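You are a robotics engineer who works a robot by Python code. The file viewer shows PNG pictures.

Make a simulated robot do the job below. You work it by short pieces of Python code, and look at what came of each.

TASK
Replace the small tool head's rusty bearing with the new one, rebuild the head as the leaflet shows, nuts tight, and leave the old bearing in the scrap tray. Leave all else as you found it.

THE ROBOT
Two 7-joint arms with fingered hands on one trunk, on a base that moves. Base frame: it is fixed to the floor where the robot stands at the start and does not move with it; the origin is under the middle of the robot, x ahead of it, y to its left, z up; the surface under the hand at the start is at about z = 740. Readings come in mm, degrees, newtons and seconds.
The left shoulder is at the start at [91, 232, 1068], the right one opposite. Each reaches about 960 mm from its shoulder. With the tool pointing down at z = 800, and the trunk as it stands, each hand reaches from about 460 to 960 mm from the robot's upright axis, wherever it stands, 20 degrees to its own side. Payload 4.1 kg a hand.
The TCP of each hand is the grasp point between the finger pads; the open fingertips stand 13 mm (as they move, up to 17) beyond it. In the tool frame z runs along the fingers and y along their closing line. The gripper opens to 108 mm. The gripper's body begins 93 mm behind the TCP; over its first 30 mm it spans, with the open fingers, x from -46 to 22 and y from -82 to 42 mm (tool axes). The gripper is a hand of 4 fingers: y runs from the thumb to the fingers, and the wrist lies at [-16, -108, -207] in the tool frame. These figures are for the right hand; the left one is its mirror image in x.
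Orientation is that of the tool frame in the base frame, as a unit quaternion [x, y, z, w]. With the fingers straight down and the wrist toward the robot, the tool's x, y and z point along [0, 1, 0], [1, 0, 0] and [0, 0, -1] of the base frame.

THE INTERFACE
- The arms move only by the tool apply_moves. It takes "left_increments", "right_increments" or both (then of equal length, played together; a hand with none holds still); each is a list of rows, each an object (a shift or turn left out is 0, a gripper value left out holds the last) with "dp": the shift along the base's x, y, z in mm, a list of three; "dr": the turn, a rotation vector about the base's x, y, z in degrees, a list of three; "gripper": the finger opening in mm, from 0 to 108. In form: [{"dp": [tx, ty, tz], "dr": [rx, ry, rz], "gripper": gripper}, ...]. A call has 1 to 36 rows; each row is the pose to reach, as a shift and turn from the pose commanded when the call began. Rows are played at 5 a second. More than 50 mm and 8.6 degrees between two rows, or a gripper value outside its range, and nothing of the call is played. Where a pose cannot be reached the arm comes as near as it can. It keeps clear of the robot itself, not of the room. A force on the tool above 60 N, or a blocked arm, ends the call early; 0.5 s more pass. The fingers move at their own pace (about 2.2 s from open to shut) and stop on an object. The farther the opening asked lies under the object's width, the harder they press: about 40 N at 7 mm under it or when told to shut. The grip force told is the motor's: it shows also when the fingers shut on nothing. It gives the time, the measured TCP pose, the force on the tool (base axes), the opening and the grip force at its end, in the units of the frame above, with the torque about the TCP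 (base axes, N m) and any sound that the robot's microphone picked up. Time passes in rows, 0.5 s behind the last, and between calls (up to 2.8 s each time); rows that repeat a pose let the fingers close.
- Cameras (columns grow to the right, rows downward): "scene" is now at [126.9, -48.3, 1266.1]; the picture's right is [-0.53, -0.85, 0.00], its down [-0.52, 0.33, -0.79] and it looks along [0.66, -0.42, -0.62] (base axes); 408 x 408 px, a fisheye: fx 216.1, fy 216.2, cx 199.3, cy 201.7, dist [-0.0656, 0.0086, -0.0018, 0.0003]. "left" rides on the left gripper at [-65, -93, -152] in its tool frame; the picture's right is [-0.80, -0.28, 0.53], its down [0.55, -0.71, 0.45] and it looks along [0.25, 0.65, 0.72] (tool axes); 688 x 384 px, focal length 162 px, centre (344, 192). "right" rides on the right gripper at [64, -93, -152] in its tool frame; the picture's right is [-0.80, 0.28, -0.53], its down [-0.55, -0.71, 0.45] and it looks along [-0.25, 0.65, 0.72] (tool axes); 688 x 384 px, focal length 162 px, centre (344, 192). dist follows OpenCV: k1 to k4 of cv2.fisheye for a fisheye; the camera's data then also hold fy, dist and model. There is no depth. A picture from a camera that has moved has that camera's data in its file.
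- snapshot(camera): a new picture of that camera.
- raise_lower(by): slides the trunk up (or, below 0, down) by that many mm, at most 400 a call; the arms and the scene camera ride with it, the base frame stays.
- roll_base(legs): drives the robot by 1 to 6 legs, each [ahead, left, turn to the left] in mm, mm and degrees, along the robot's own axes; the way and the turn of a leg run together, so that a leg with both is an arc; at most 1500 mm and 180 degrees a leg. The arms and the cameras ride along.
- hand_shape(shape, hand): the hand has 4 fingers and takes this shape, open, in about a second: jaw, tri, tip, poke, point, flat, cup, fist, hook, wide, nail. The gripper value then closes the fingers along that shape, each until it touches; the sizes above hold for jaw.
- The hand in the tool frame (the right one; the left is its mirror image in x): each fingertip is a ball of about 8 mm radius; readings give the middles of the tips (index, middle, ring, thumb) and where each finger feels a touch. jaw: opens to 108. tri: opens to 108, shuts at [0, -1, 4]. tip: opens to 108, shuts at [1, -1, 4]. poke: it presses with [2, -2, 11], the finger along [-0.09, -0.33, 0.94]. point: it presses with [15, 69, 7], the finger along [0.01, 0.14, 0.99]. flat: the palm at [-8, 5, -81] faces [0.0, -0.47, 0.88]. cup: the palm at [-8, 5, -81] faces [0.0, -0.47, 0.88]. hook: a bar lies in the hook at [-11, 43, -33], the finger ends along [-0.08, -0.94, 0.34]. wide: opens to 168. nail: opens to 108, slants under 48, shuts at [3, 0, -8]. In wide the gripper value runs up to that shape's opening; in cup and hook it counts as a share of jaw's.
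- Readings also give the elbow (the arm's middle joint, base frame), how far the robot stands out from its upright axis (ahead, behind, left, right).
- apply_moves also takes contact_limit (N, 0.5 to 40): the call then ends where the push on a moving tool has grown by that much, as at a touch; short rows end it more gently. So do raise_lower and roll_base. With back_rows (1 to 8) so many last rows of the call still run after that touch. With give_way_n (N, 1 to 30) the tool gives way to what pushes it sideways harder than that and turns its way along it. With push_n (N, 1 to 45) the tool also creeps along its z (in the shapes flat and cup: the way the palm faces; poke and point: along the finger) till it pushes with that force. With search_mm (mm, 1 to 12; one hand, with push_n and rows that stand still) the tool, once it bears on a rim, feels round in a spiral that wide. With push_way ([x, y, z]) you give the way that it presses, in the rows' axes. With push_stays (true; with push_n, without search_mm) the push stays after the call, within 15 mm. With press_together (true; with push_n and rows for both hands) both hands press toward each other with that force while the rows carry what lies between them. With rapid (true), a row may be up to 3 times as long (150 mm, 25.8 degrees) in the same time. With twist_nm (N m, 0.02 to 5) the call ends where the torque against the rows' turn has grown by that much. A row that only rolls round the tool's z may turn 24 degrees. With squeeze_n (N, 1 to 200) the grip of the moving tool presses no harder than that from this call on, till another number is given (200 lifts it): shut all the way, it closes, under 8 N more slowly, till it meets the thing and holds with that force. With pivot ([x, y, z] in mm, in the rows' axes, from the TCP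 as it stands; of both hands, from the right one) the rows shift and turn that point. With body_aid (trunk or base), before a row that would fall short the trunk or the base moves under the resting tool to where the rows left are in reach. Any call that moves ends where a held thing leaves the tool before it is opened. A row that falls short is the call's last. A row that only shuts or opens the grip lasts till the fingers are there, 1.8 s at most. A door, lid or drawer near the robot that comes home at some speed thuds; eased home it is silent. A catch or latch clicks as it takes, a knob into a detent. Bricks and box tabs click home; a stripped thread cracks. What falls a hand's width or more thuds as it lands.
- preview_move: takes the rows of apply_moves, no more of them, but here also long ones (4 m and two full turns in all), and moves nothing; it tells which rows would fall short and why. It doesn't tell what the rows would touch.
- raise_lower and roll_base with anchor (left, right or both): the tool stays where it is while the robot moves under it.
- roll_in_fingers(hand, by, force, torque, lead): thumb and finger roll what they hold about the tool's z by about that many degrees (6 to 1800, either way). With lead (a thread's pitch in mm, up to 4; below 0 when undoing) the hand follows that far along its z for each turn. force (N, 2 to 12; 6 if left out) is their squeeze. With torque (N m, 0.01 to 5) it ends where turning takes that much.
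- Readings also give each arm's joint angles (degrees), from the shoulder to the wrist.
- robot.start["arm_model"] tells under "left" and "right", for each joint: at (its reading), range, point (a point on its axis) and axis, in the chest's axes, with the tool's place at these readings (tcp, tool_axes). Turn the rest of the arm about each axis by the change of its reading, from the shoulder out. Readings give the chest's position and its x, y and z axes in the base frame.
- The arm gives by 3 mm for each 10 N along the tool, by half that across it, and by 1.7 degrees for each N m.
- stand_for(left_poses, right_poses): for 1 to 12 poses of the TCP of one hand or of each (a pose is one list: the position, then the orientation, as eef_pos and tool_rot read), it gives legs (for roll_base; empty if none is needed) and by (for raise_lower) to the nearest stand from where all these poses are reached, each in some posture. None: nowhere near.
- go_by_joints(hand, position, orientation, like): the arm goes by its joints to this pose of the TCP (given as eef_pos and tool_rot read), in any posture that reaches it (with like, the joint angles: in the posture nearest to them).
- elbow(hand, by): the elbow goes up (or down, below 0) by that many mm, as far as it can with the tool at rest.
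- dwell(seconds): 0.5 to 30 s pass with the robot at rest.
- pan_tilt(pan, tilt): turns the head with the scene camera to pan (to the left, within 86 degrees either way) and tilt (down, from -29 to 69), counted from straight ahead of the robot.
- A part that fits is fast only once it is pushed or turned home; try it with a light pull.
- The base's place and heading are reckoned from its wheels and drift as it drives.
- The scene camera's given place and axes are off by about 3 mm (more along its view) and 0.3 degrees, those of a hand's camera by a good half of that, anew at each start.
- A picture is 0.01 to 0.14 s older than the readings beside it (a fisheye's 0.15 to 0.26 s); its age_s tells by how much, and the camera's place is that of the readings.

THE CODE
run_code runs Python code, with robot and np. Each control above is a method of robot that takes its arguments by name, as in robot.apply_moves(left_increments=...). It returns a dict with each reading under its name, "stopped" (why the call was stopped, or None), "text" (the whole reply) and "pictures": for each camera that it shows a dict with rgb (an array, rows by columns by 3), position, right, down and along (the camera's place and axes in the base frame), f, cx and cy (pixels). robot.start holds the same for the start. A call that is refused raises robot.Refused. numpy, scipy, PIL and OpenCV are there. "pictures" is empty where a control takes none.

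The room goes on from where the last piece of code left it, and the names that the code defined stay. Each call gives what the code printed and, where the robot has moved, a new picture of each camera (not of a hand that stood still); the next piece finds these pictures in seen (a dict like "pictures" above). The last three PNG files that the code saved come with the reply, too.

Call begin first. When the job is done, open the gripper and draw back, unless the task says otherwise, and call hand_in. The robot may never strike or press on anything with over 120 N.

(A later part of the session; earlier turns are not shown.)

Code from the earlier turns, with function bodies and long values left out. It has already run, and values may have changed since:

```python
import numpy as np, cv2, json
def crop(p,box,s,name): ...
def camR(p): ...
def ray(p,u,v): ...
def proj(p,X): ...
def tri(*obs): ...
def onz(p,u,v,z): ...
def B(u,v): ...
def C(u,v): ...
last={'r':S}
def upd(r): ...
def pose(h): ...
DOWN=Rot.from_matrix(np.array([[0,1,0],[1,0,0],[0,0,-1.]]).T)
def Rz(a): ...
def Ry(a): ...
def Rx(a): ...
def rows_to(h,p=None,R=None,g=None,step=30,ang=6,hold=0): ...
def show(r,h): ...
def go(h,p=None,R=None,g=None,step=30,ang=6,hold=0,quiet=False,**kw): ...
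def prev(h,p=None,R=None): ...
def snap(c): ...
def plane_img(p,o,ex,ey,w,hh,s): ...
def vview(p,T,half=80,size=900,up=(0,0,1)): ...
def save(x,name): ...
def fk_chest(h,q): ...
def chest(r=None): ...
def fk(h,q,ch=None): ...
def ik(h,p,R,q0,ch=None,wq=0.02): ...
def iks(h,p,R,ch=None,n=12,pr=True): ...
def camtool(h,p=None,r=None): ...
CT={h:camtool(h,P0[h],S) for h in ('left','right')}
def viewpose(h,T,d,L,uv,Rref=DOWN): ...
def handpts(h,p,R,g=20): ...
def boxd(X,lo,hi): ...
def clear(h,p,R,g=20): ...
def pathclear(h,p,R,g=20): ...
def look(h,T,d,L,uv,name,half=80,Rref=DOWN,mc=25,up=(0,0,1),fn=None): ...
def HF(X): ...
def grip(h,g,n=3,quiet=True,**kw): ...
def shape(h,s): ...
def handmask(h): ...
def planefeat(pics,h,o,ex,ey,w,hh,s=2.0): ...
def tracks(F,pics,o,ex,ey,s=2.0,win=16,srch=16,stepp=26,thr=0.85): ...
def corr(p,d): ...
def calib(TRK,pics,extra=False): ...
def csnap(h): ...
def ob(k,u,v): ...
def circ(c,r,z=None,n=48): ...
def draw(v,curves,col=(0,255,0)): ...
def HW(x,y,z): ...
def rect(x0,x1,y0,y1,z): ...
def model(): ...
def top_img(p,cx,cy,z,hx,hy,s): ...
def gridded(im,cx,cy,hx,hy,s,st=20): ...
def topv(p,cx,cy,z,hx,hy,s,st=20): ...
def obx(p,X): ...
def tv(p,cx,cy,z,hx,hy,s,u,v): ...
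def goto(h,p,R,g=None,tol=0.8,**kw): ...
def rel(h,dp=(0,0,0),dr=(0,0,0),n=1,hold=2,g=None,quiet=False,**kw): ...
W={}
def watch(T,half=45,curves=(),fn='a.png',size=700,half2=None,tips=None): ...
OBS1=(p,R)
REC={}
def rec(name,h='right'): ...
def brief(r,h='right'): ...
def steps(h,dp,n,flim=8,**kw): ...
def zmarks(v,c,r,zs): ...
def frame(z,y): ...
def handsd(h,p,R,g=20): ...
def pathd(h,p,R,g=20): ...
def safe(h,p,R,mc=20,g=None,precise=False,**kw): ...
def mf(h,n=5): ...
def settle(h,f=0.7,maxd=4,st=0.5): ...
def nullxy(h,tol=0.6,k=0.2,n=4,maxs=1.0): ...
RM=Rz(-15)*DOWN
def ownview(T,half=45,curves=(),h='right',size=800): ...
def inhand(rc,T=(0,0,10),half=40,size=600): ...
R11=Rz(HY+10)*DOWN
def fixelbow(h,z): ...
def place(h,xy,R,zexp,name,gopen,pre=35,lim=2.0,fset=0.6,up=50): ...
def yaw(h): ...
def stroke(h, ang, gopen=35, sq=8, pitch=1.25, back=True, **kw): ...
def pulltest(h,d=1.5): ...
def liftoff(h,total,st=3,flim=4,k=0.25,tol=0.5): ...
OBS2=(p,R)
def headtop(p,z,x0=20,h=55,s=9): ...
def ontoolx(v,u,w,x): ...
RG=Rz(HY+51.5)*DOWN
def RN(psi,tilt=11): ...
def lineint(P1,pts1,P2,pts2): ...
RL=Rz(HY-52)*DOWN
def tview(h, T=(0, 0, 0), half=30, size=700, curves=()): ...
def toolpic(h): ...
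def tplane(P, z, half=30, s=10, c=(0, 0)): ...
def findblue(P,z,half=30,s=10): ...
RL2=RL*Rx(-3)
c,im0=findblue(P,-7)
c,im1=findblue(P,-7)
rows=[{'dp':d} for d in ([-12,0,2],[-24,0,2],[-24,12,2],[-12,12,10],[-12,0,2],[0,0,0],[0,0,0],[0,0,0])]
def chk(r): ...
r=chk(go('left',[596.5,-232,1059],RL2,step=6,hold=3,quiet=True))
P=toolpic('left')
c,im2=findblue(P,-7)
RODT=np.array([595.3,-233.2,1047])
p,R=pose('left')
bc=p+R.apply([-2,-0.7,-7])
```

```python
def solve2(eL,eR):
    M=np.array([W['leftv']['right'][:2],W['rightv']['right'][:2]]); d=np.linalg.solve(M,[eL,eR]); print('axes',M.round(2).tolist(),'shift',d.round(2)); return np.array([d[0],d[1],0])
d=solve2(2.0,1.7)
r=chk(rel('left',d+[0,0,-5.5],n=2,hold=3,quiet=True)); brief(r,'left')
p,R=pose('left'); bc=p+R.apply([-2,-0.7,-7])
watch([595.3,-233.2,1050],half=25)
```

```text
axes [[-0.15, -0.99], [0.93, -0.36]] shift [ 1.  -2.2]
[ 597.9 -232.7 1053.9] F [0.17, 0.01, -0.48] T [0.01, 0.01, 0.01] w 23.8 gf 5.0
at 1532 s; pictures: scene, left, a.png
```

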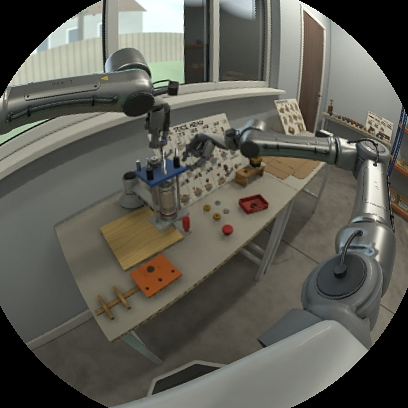

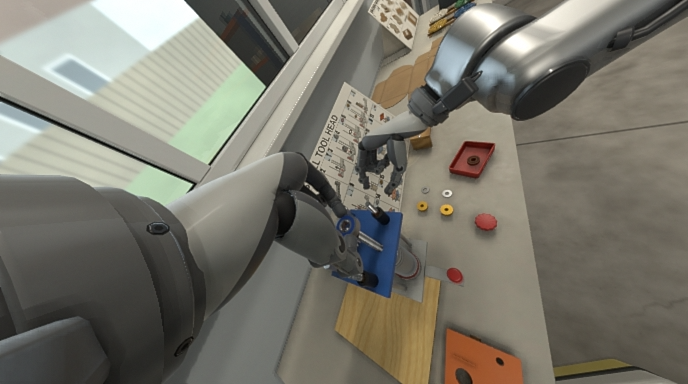

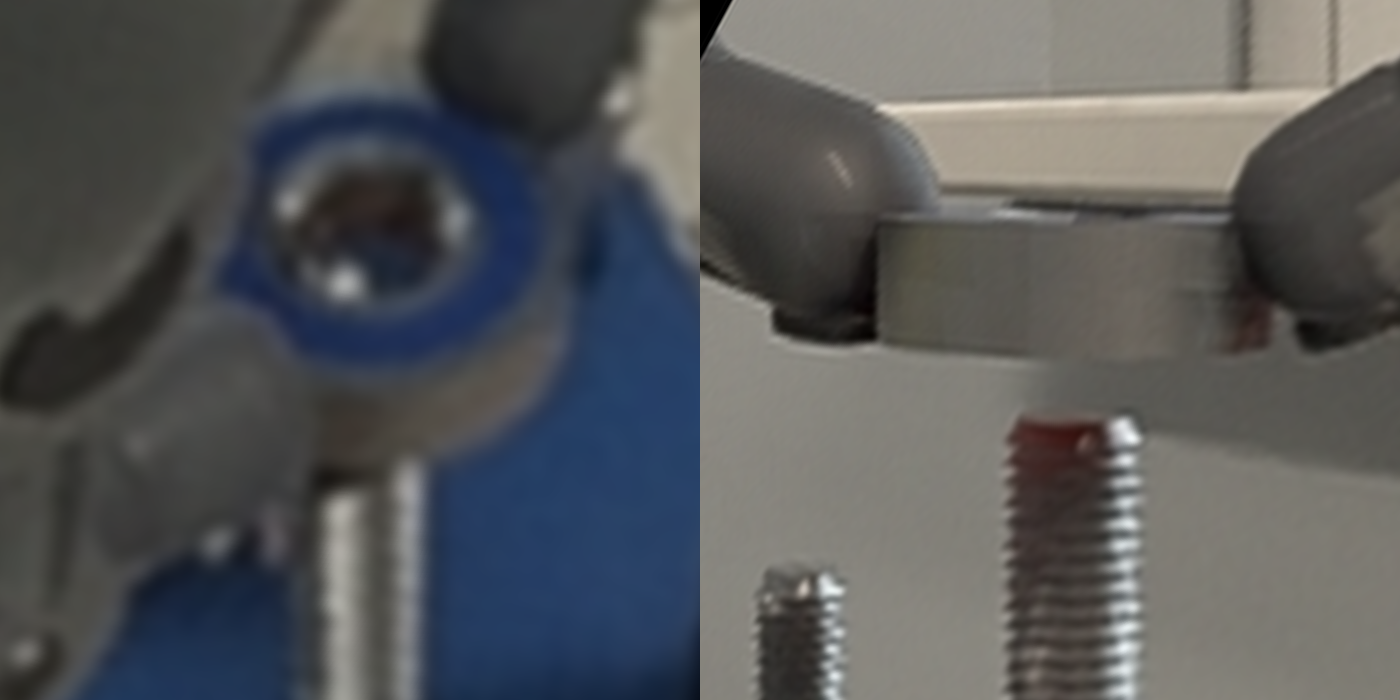

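```python
r=rel('left',(0,0,-16),n=10,hold=3,contact_limit=1.5,quiet=True); brief(r,'left'); print(r.get('left_touch'))
watch([595.3,-233.2,1043],half=30)
```

```text
[ 597.7 -233.6 1036.3] F [-0.23, 0.06, -0.14] T [-0.02, 0.01, 0.02] w 23.7 gf 4.9  
[[-1.6, 13.1, -7.2], None, None, [-0.9, -13.8, -8.9]]
at 1535 s; pictures: scene, left, a.png
```

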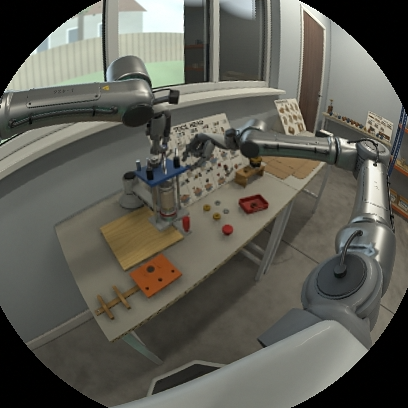

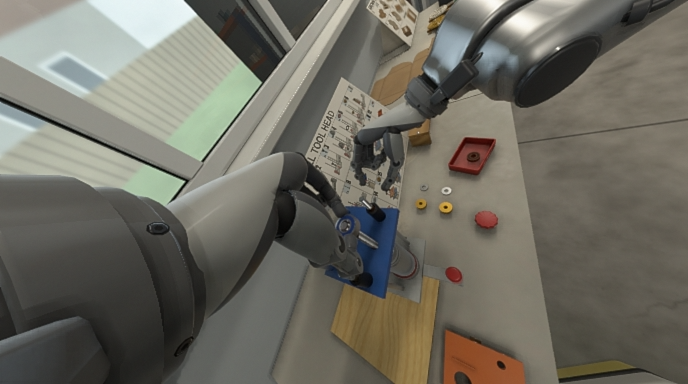

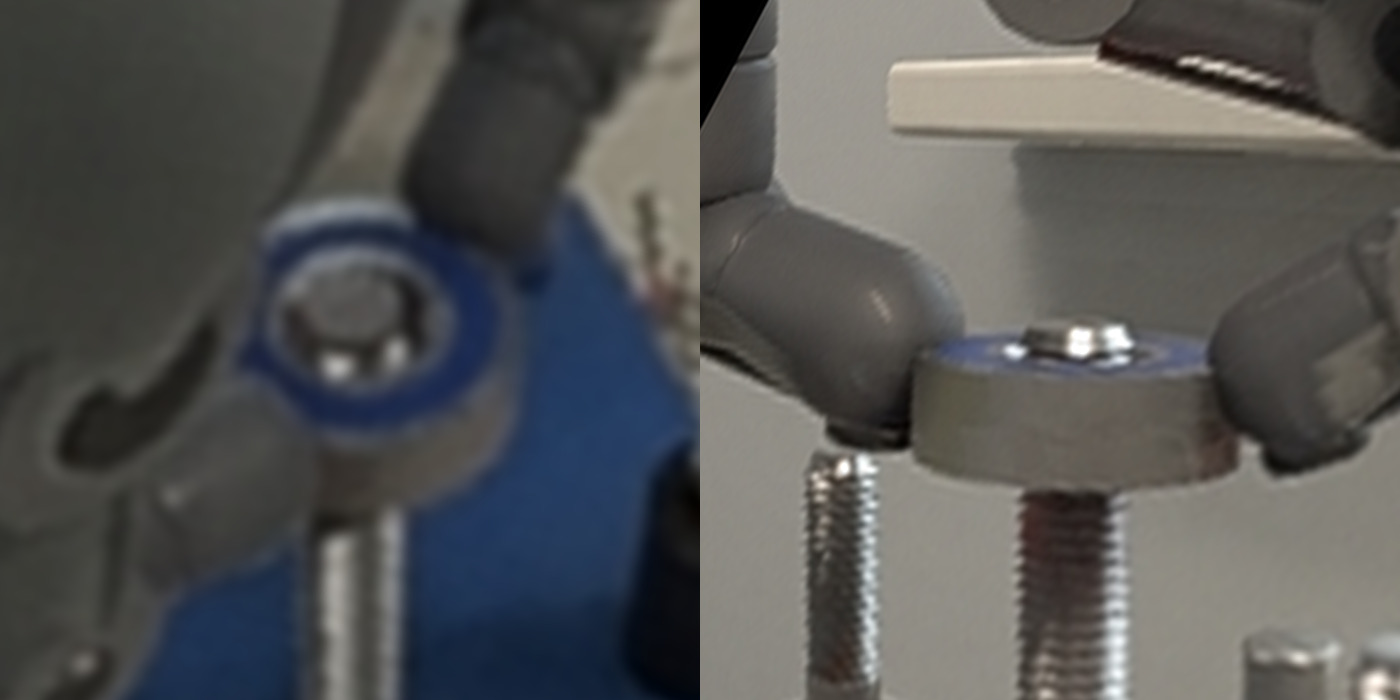

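```python
r=rel('left',(0,0,-30),n=10,hold=3,contact_limit=2,quiet=True); brief(r,'left'); print(r.get('left_touch'))
if not r['stopped']:
    p,R=pose('left')
    r=rel('left',(0,0,-2),R.apply([0,-9,0]),n=5,hold=3,pivot=R.apply([-2,-0.7,-5]).tolist(),quiet=True); brief(r,'left'); print(r.get('left_touch'))
watch([595.3,-233.2,1020],half=55)
```

```text
[ 598.3 -234.9 1008.1] F [-0.41, 0.78, 0.05] T [-0.01, 0.02, -0.01] w 24.3 gf 4.9  
[[-0.6, 13.0, -8.2], [2.5, 0.8, -39.0], None, [-0.9, -14.0, -8.8]]
[ 597.2 -235.4 1003.8] F [-0.49, 0.04, -0.16] T [0.0, 0.01, 0.01] w 24.3 gf 5.3  
[[-1.1, 12.6, -7.2], None, None, [-1.3, -13.6, -8.9]]
at 1540 s; pictures: scene, left, a.png
```

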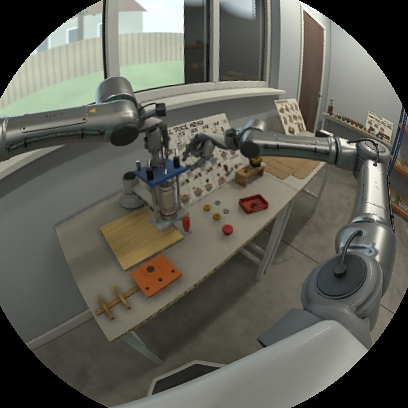

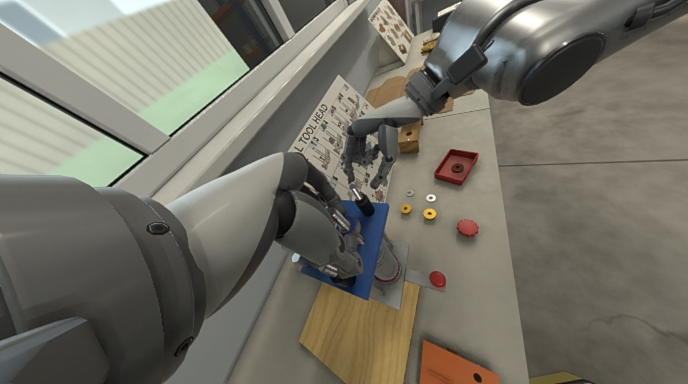

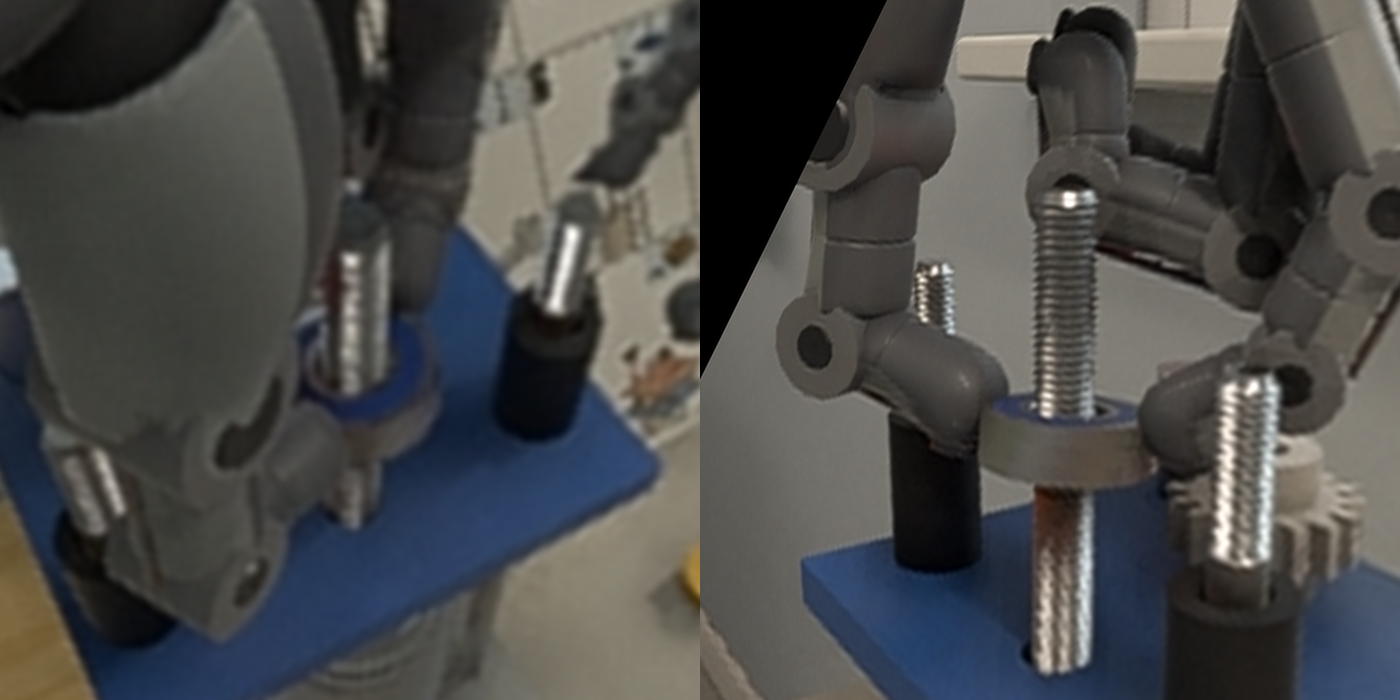

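```python
r=rel('left',(0,0,-22),n=11,hold=3,contact_limit=1.8,quiet=True); brief(r,'left'); print(r.get('left_touch'))
watch([595.3,-233.2,1000],half=55)
```

```text
[ 596.  -234.4  982.4] F [-0.02, 0.11, -0.19] T [0.0, 0.02, 0.02] w 24.3 gf 5.1  
[[-1.2, 12.5, -8.0], None, None, [-0.6, -14.0, -8.4]]
at 1543 s; pictures: scene, left, a.png
```

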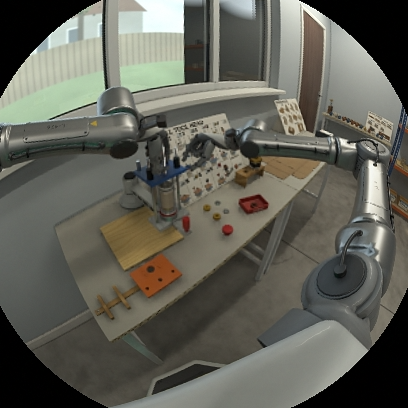

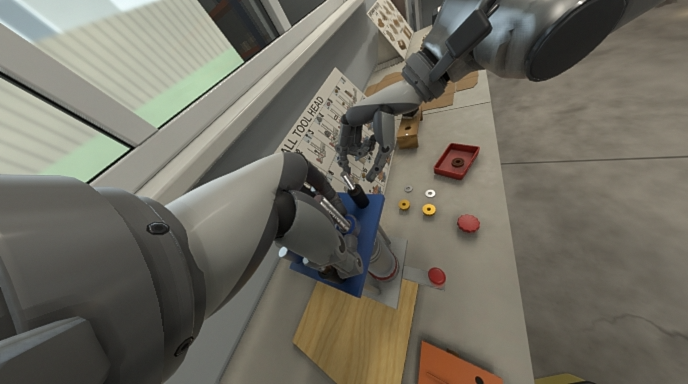

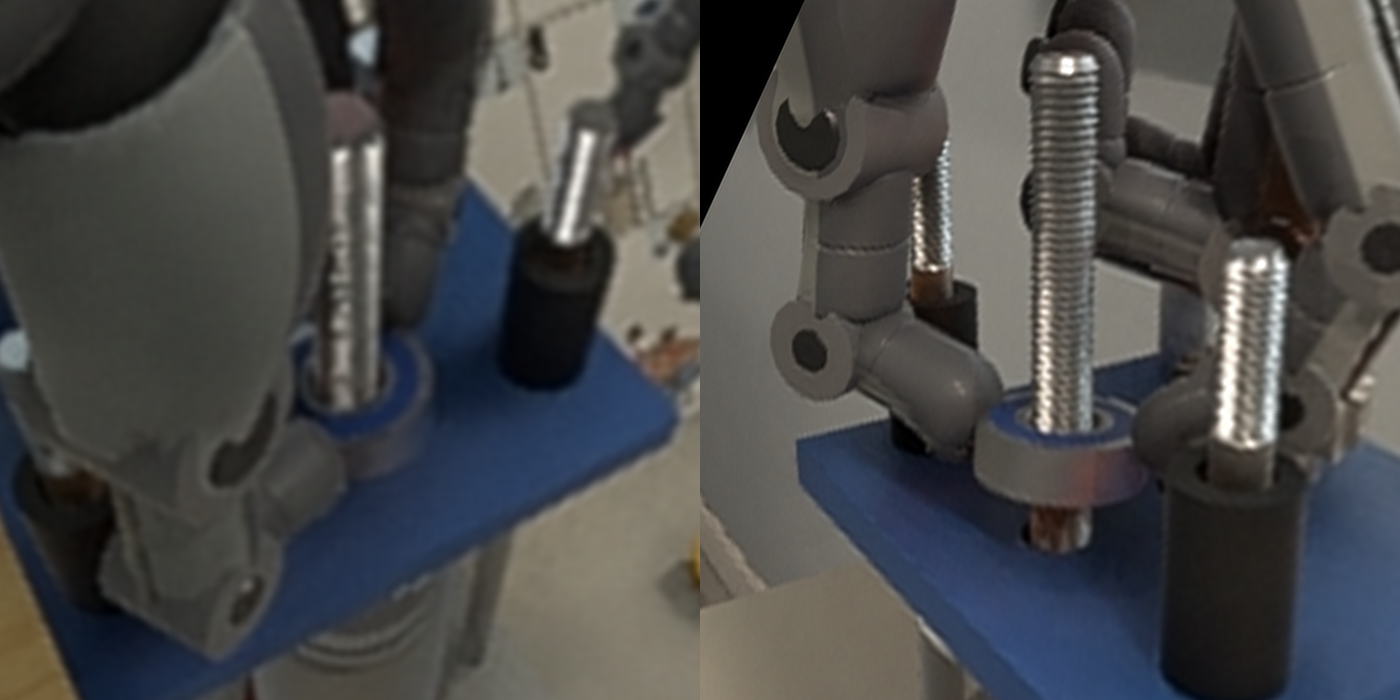

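```python
r=rel('left',(0,0,-9),n=9,hold=3,contact_limit=1.3,quiet=True); brief(r,'left'); print(r.get('left_touch'))
watch([595.3,-233.2,990],half=55)
```

```text
[ 598.3 -234.5  973.3] F [0.24, 0.38, -0.2] T [-0.01, 0.03, 0.01] w 24.3 gf 5.0  
[[-0.7, 12.6, -6.9], None, None, [-1.6, -14.1, -9.0]]
at 1545 s; pictures: scene, left, a.png
```

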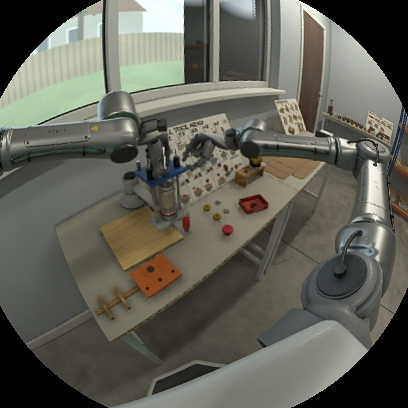

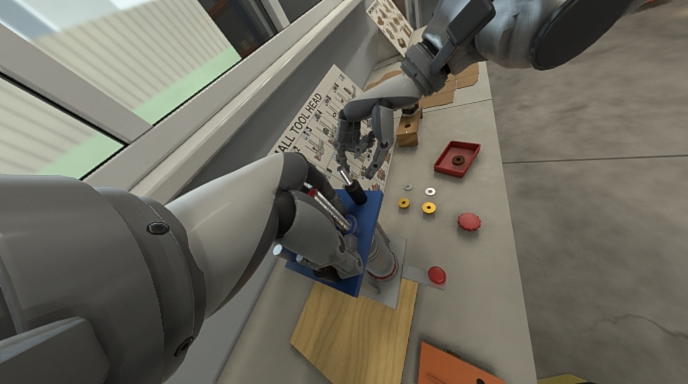

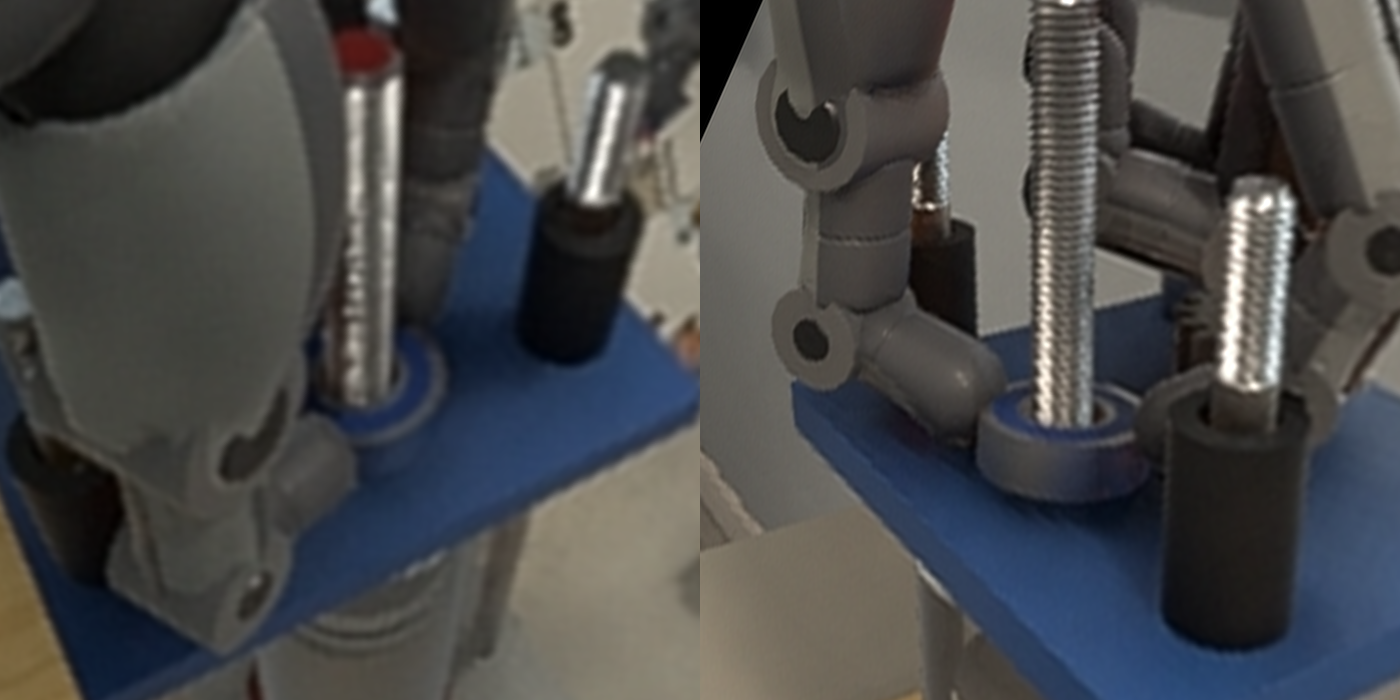

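```python
r=rel('left',(0,0,-1.5),n=2,hold=2,contact_limit=1.3,quiet=True); brief(r,'left')
r=grip('left',30,n=4); brief(r,'left'); print(r.get('left_touch'))
r=rel('left',(0,0,30),n=6,hold=1,contact_limit=2.5,quiet=True); brief(r,'left'); print(r.get('left_touch'))
if not r['stopped']:
    r=rel('left',(0,0,80),n=8,hold=1,contact_limit=2.5,quiet=True); brief(r,'left'); print(r.get('left_touch'))
watch([600,-233.2,995],half=60)
```

```text
[ 597.3 -234.8  971.7] F [0.37, 0.29, -0.89] T [0.0, 0.02, 0.02] w 24.3 gf 4.5  
[ 597.3 -234.8  971.9] F [-0.12, 0.08, -0.04] T [0.0, -0.05, -0.04] w 29.1 gf 0.1  
None
[ 597.2 -234.9 1002.6] F [0.0, -0.5, 0.0] T [0.0, 0.01, -0.01] w 29.1 gf 0.1  
None
[ 598.  -233.9 1081.2] F [0.0, -0.1, -0.2] T [0.0, -0.01, -0.02] w 29.1 gf 0.0  
None
at 1553 s; pictures: scene, left, a.png
```

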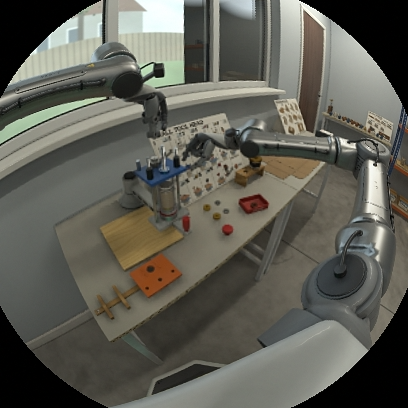

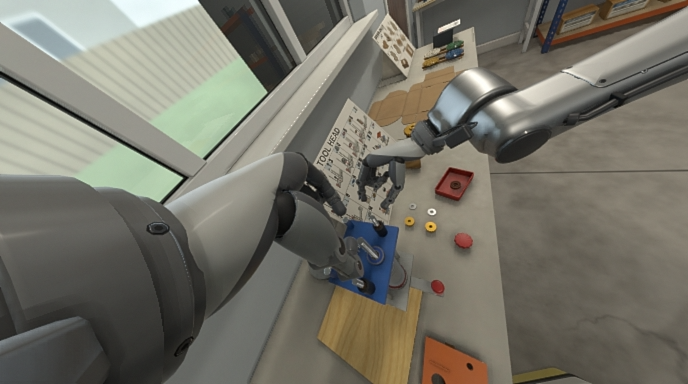

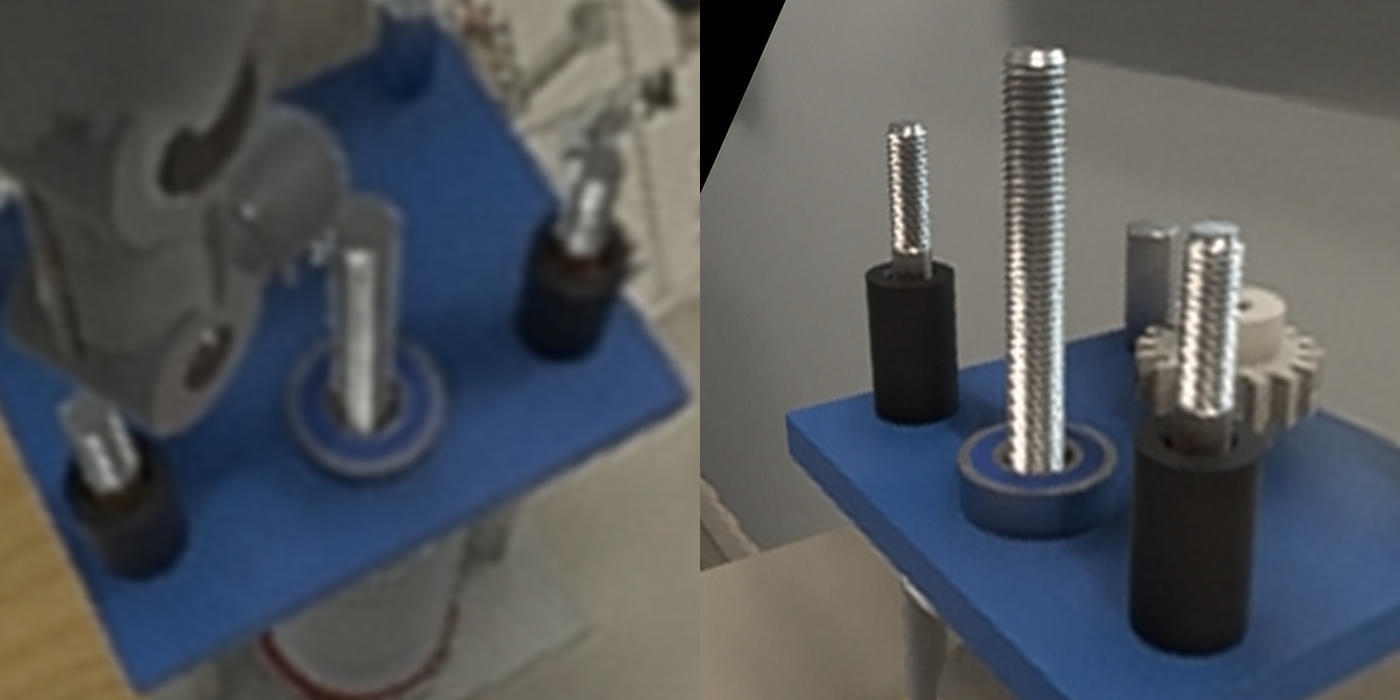

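```python
safe('left',[600,-100,1090],RL2,mc=5)
shape('left','tip'); grip('left',15,n=3)
safe('left',[620,-40,980],OBS1[1],mc=15)
safe('left',OBS1[0],OBS1[1],mc=10,precise=True)
safe('right',[610,-440,960],OBS2[1],mc=10)
safe('right',[590,-600,960],RM,mc=15)
shape('right','tri'); grip('right',76,n=4)
for k in ('gear_seat','gear_free','gear_stand','gear_stand_open'):
    q=REC[k]['r']; print(k,q['right_eef_pos'],(REC[k]['R']*DOWN.inv()).as_rotvec(degrees=True),q.get('right_touch'),q['right_fingertips'],q['right_gripper_width'],q['right_gripper_force'],q['right_joint angles'])
safe('right',[710.5,-714.2,885],RM,mc=15,precise=True)
W['right']=csnap('right')
save(topv(W['right'],709.5,-712.5,838,50,50,8,10),'a.png')
```

```text
left pos [ 599.4 -101.5 1091. ] rv [ -1.2  -2.6 -41.7] F [-0.3, 0.1, -0.3] T [0.02, 0.0, 0.0] w 29.1 gf 0.1 stop None t 1555.0
    left joints allow a turn about the tool's z of: [110.0, -120.0]
left pos [620.2 -37.4 979.3] rv [-39.9 -17.3  -4.1] F [-0.4, -0.2, -0.1] T [-0.01, -0.01, 0.0] w 15.1 gf 0.1 stop None t 1561.7
    left joints allow a turn about the tool's z of: [360.0, -80.0]
left pos [ 669.7 -125.7  949.8] rv [-40.  -17.1  -4.7] F [-0.1, 0.0, -0.3] T [0.0, 0.03, -0.02] w 15.1 gf 0.0 stop None t 1564.7
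    left_mean force: [0.05, 0.31, 0.09] | right_mean force: [-0.15, -0.16, 0.63] | left joints allow a turn about the tool's z of: [360.0, -90.0]
right pos [ 610.  -440.9  962.6] rv [ 37.9 -13.7   5.7] F [-0.9, -0.1, -0.3] T [0.02, 0.01, -0.04] w 32.4 gf 0.2 stop None t 1566.1
    right joints allow a turn about the tool's z of: [0.0, -120.0]
right pos [ 593.  -600.5  958.6] rv [  0.2   0.  -14.8] F [1.0, -0.7, 0.3] T [0.0, 0.0, 0.0] w 32.4 gf 0.0 stop None t 1568.1
    right joints allow a turn about the tool's z of: [160.0, -110.0]
gear_seat [594.8, -232.7, 986.2] [-0.2  0.3 61.9] [[8.0, 27.5, 4.4], [-8.3, 28.1, 3.9], None, [-4.3, -29.2, 3.1]] [[9.7, 31.9, 4.6], [-8.7, 32.6, 4.3], [-26.9, -3.6, -71.6], [-2.6, -35.2, 3.4]] 51.2 15.7 [77.0, 78.5, -54.2, 115.6, 108.7, -64.0, -5.9]
gear_free [595.4, -233.3, 1062.5] [-0.2  0.3 61.9] [[7.5, 26.9, 4.0], [-8.8, 27.4, 4.8], None, [-3.7, -30.1, 2.1]] [[9.7, 31.9, 4.6], [-8.4, 31.7, 3.6], [-26.9, -3.6, -71.6], [-2.5, -35.0, 1.6]] 50.0 15.4 [84.8, 77.5, -51.5, 109.7, 114.5, -72.3, -5.6]
gear_stand [710.7, -714.1, 836.8] [  0.1  -0.1 -15. ] [[8.8, 25.7, 4.2], [-8.1, 26.9, 3.8], None, [-3.6, -29.6, 3.0]] [[10.0, 31.3, 3.7], [-8.4, 31.7, 3.6], [-26.9, -3.6, -71.6], [-2.8, -36.5, 2.9]] 49.7 14.9 [64.5, 79.1, -69.5, 59.4, 91.1, -46.9, 11.8]
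gear_stand_open [710.4, -714.3, 837.0] [  0.1  -0.2 -15. ] None [[9.2, 46.8, 3.7], [-9.1, 45.1, 3.4], [-27.5, -8.7, -60.2], [-5.2, -45.8, 2.5]] 75.8 0.1 [64.4, 79.2, -69.5, 59.6, 91.1, -46.7, 12.0]
right pos [ 708.9 -714.1  884.7] rv [  0.3   0.2 -14.7] F [0.9, -0.5, 0.0] T [0.01, 0.02, 0.02] w 76.1 gf 0.1 stop None t 1575.0
    left_mean force: [-0.11, -0.09, 0.15] | right_mean force: [-0.14, 0.24, -0.15] | right joints allow a turn about the tool's z of: [80.0, -20.0]
at 1575 s; pictures: scene, right, left, a.png
```

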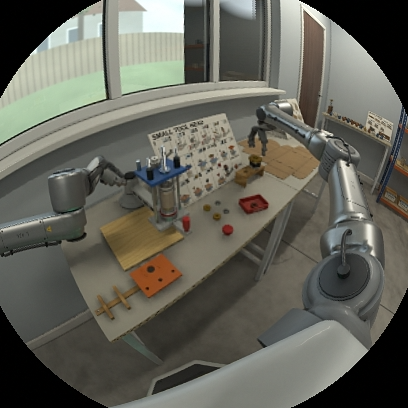

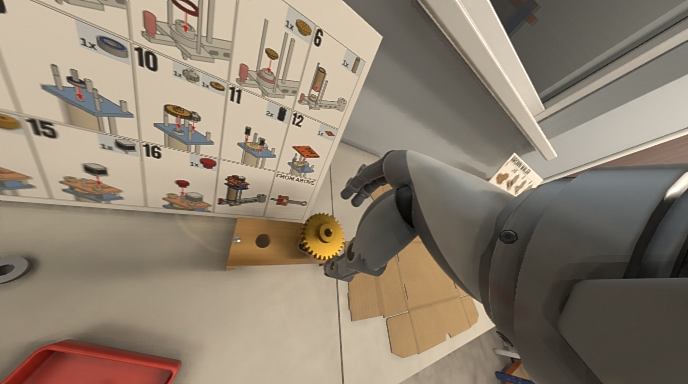

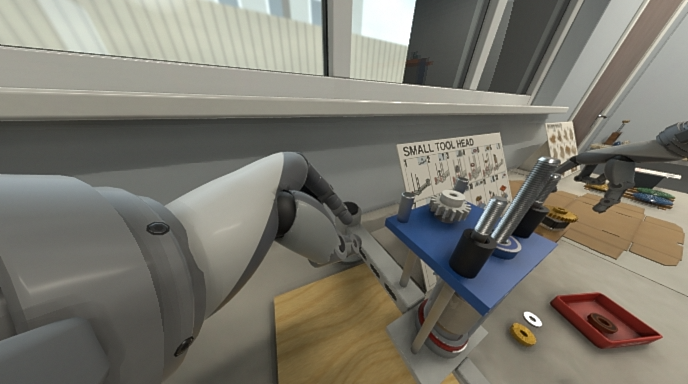

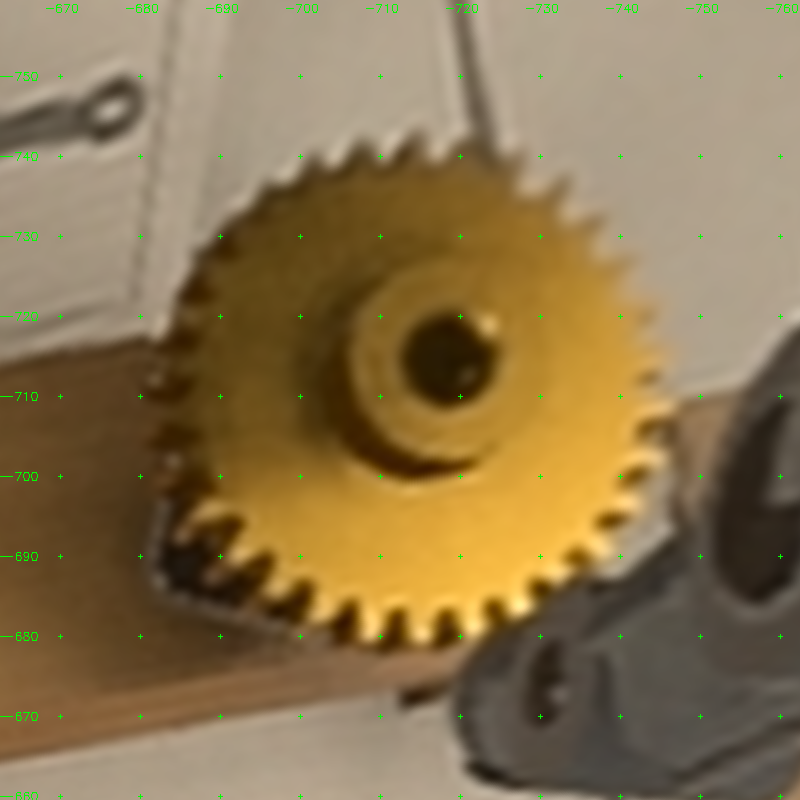

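```python
def cmp_hand(name,T=(0,0,5),half=45,h='right',size=600):
    c,M=CT[h]; s=REC[name]['own']; P0={'rgb':s['rgb'],'position':np.array(c,float),'right':M[0],'down':M[1],'along':M[2],'f':162.4,'cx':344,'cy':192}
    P1=dict(P0); P1['rgb']=snap(h)['rgb']
    a=vview(P0,T,half,size,up=(0,0,-1))['rgb']; b=vview(P1,T,half,size,up=(0,0,-1))['rgb']
    ga=cv2.cvtColor(a,cv2.COLOR_RGB2GRAY).astype(float); gb=cv2.cvtColor(b,cv2.COLOR_RGB2GRAY).astype(float); gb*=ga.mean()/gb.mean()
    mix=np.clip(np.dstack([ga,gb,gb])*1.3,0,255).astype(np.uint8)
    return np.hstack([a,b,mix])
goto('right',[710.5,-714.2,850],RM)
r=rel('right',(0,0,-13),n=4,hold=3,contact_limit=3,quiet=True); brief(r)
save(cmp_hand('gear_stand_open'),'a.png')
```

```text
right pos [ 709.7 -715.   849.5] rv [  0.2  -0.1 -14.7] F [-0.3, -0.7, 0.7] T [0.02, 0.01, 0.0] w 76.1 gf 0.1 stop None t 1577.5
    left_mean force: [0.04, -0.02, -0.26] | right_mean force: [0.42, 0.22, 0.16] | right joints allow a turn about the tool's z of: [80.0, -20.0]
[ 709.9 -713.4  837.2] F [0.02, -0.13, -0.24] T [0.01, 0.01, -0.01] w 76.1 gf 0.1
at 1579 s; pictures: scene, right, a.png
```

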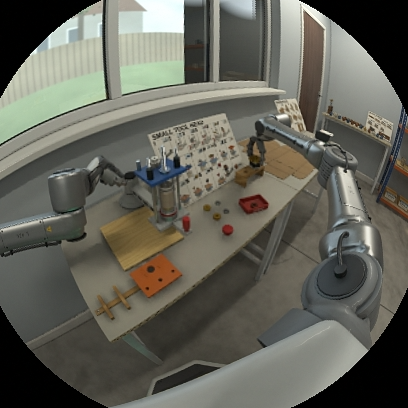

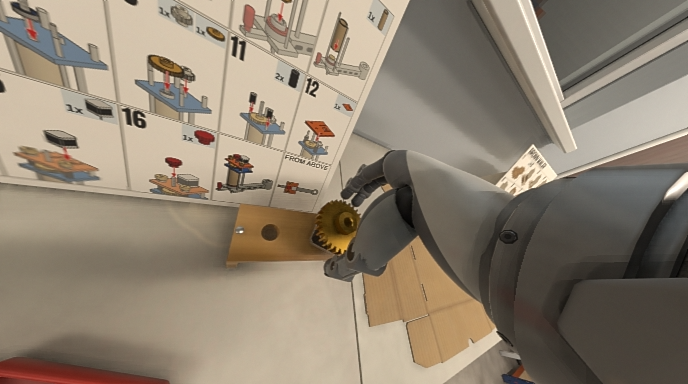

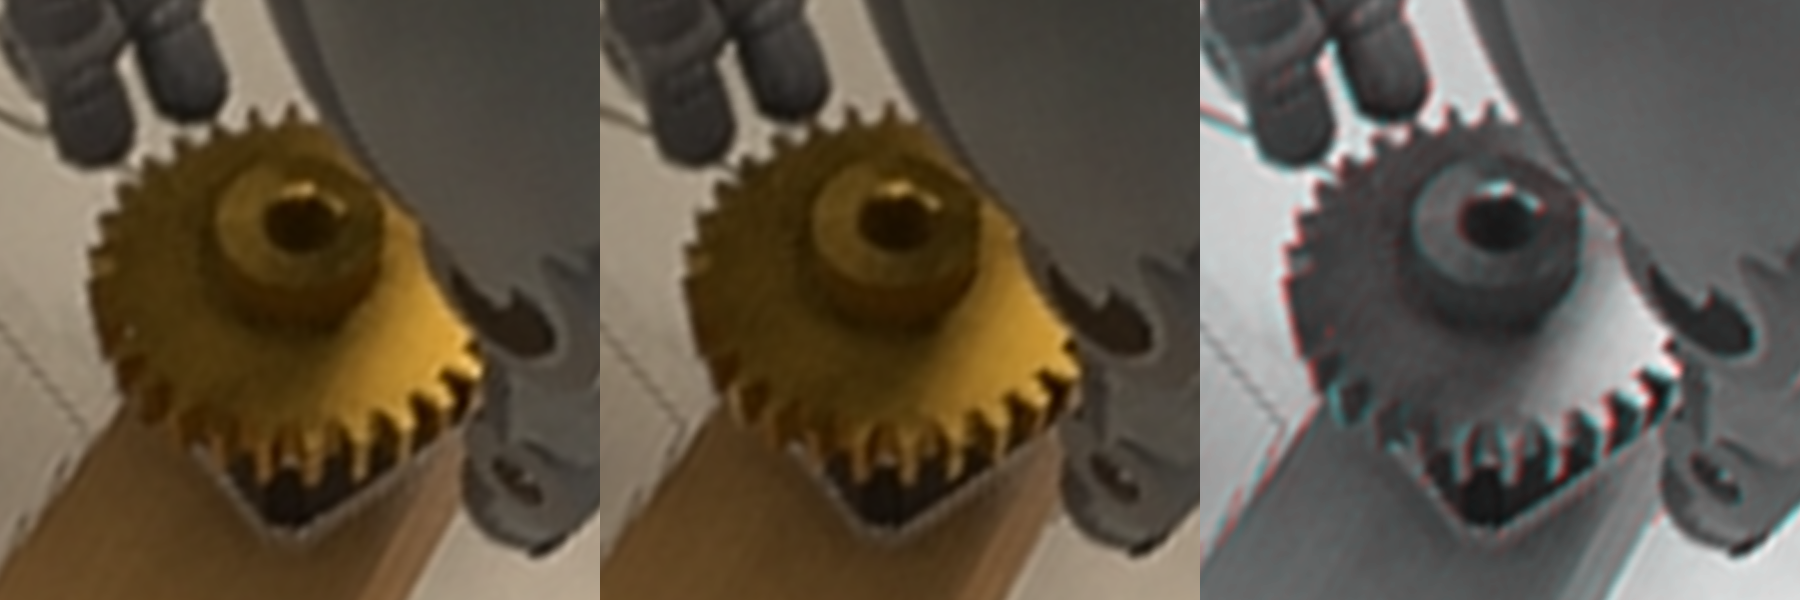

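```python
r=grip('right',0,n=6,squeeze_n=15); brief(r); print(r.get('right_touch'))
r=rel('right',(0,0,8),n=2,hold=4,quiet=True); brief(r); print(r.get('right_touch'))
save(cmp_hand('gear_free'),'a.png')
print(RG.as_quat(), pathclear('right',[640,-560,1000],R11,50)); prev('right',[640,-560,1000],R11)
```

```text
[ 709.8 -713.5  837. ] F [0.11, 0.08, 0.21] T [0.01, 0.01, -0.03] w 50.9 gf 14.7  
[[8.0, 27.5, 4.1], [-8.6, 27.0, 3.7], None, [-4.1, -30.0, 3.0]]
[ 709.5 -713.5  844.8] F [-0.12, -0.05, -2.66] T [0.02, 0.0, 0.02] w 50.6 gf 14.9  
[[8.6, 27.2, 4.3], [-8.4, 26.9, 4.7], None, [-3.8, -30.0, 3.0]]
[0.2 1.  0.  0. ] {'head': 239, 'top': 272, 'handle': 321, 'table': 77, 'leaf': 63}
every row is in reach
right fingertips at the last pose, as now bent (base frame): [[667.0, -540.0, 996.0], [674.0, -558.0, 996.0], [645.0, -587.0, 1071.0], [609.0, -575.0, 997.0]]
at 1583 s; pictures: scene, right, a.png
```

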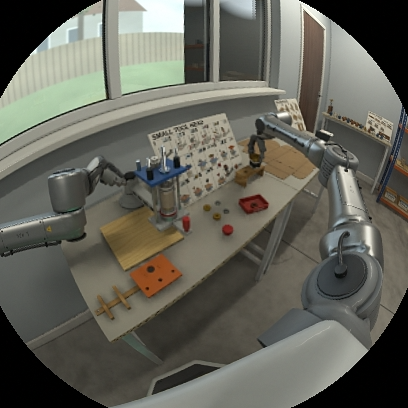

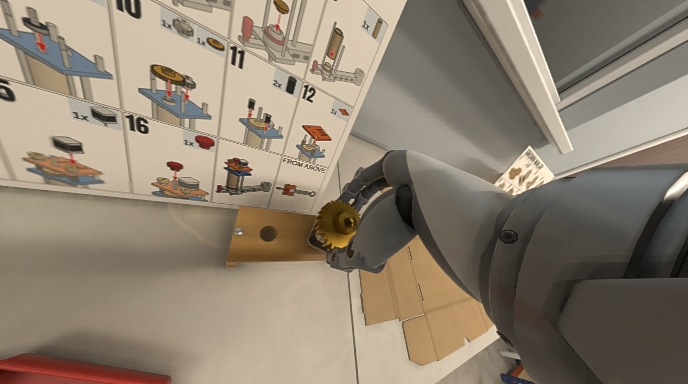

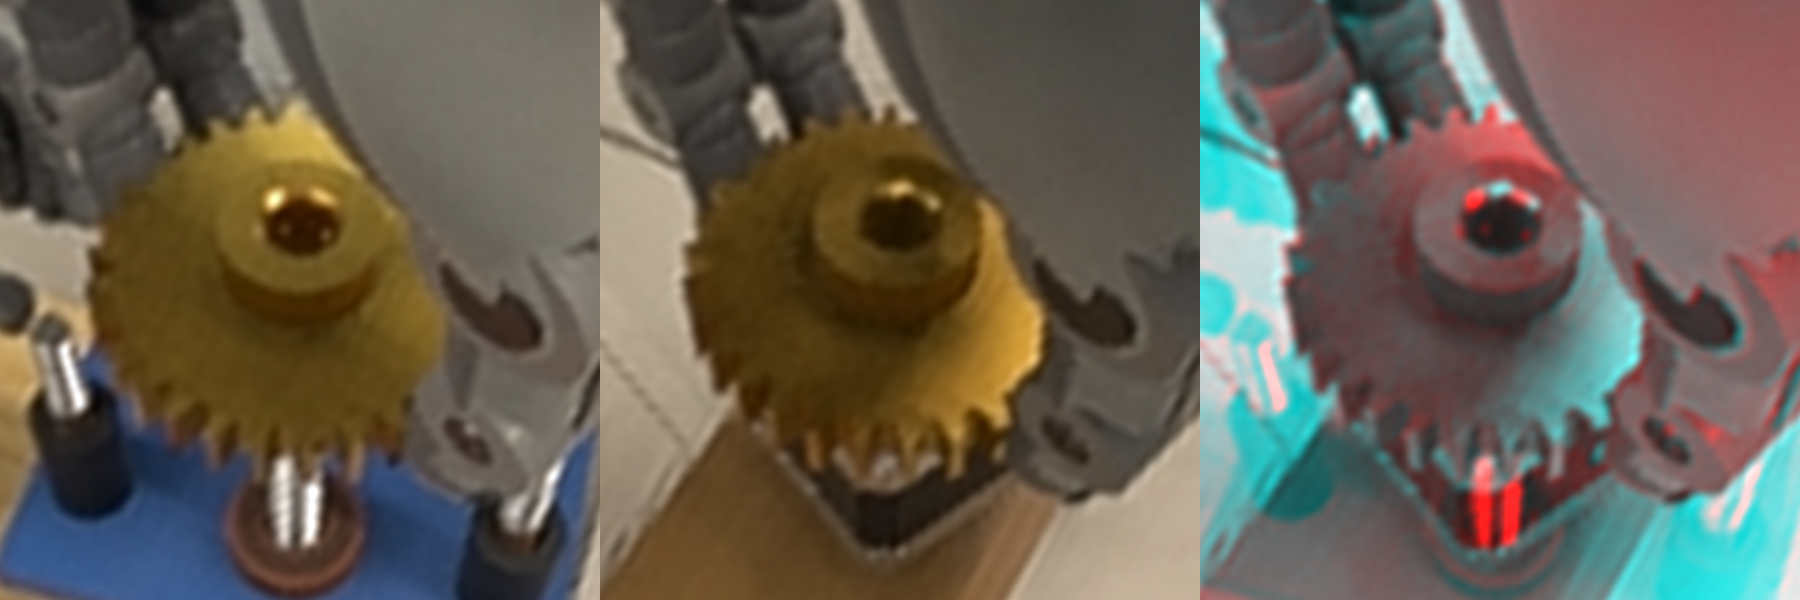

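```python
chk(rel('right',(0,0,60),n=3,hold=0,quiet=True))
chk(safe('right',[630,-560,1020],R11,mc=15))
chk(safe('right',[595,-380,1100],RG,mc=15))
chk(safe('right',[595.3,-233.4,1095],RG,mc=10))
goto('right',[595.3,-233.4,1062],RG)
watch([595.3,-233.2,1048],half=42)
save(cmp_hand('gear_free'),'b.png')
```

```text
right pos [ 630.8 -560.8 1019.1] rv [-0.2 -0.2 20.9] F [-0.1, 0.1, -2.9] T [0.02, 0.01, -0.02] w 50.4 gf 15.1 stop None t 1586.6
    right_touch: [[7.2, 27.2, 3.6], [-9.2, 27.0, 4.1], -, [-4.3, -30.5, 2.8]] | right joints allow a turn about the tool's z of: [180.0, -60.0]
right pos [ 594.6 -380.3 1101.4] rv [ 0.1  0.1 61.8] F [0.7, 0.2, -2.3] T [0.0, -0.01, 0.03] w 49.9 gf 14.8 stop None t 1588.9
    right_touch: [[7.3, 26.8, 3.7], [-9.1, 27.2, 4.7], -, [-3.5, -29.4, 2.7]] | right joints allow a turn about the tool's z of: [220.0, -50.0]
right pos [ 595.8 -233.2 1093.9] rv [ 0.1  0.1 61.8] F [0.6, 0.3, -3.0] T [0.01, 0.03, 0.03] w 49.7 gf 15.4 stop None t 1590.7
    right_touch: [[8.0, 26.5, 3.4], [-9.2, 27.0, 3.7], -, [-4.2, -29.7, 3.0]] | right joints allow a turn about the tool's z of: [210.0, -80.0]
right pos [ 593.8 -232.8 1062.9] rv [ 0.1 -0.1 61.8] F [0.5, 0.3, -2.9] T [0.01, -0.04, -0.02] w 49.6 gf 15.4 stop None t 1594.6
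    left_mean force: [0.08, 0.25, -0.1] | right_mean force: [0.22, -0.13, -2.59] | right_touch: [[6.3, 26.1, 4.3], [-8.5, 26.7, 4.4], -, [-3.8, -29.8, 3.0]] | right joints allow a turn about the tool's z of: [210.0, -150.0]
at 1595 s; pictures: scene, right, a.png, b.png
```

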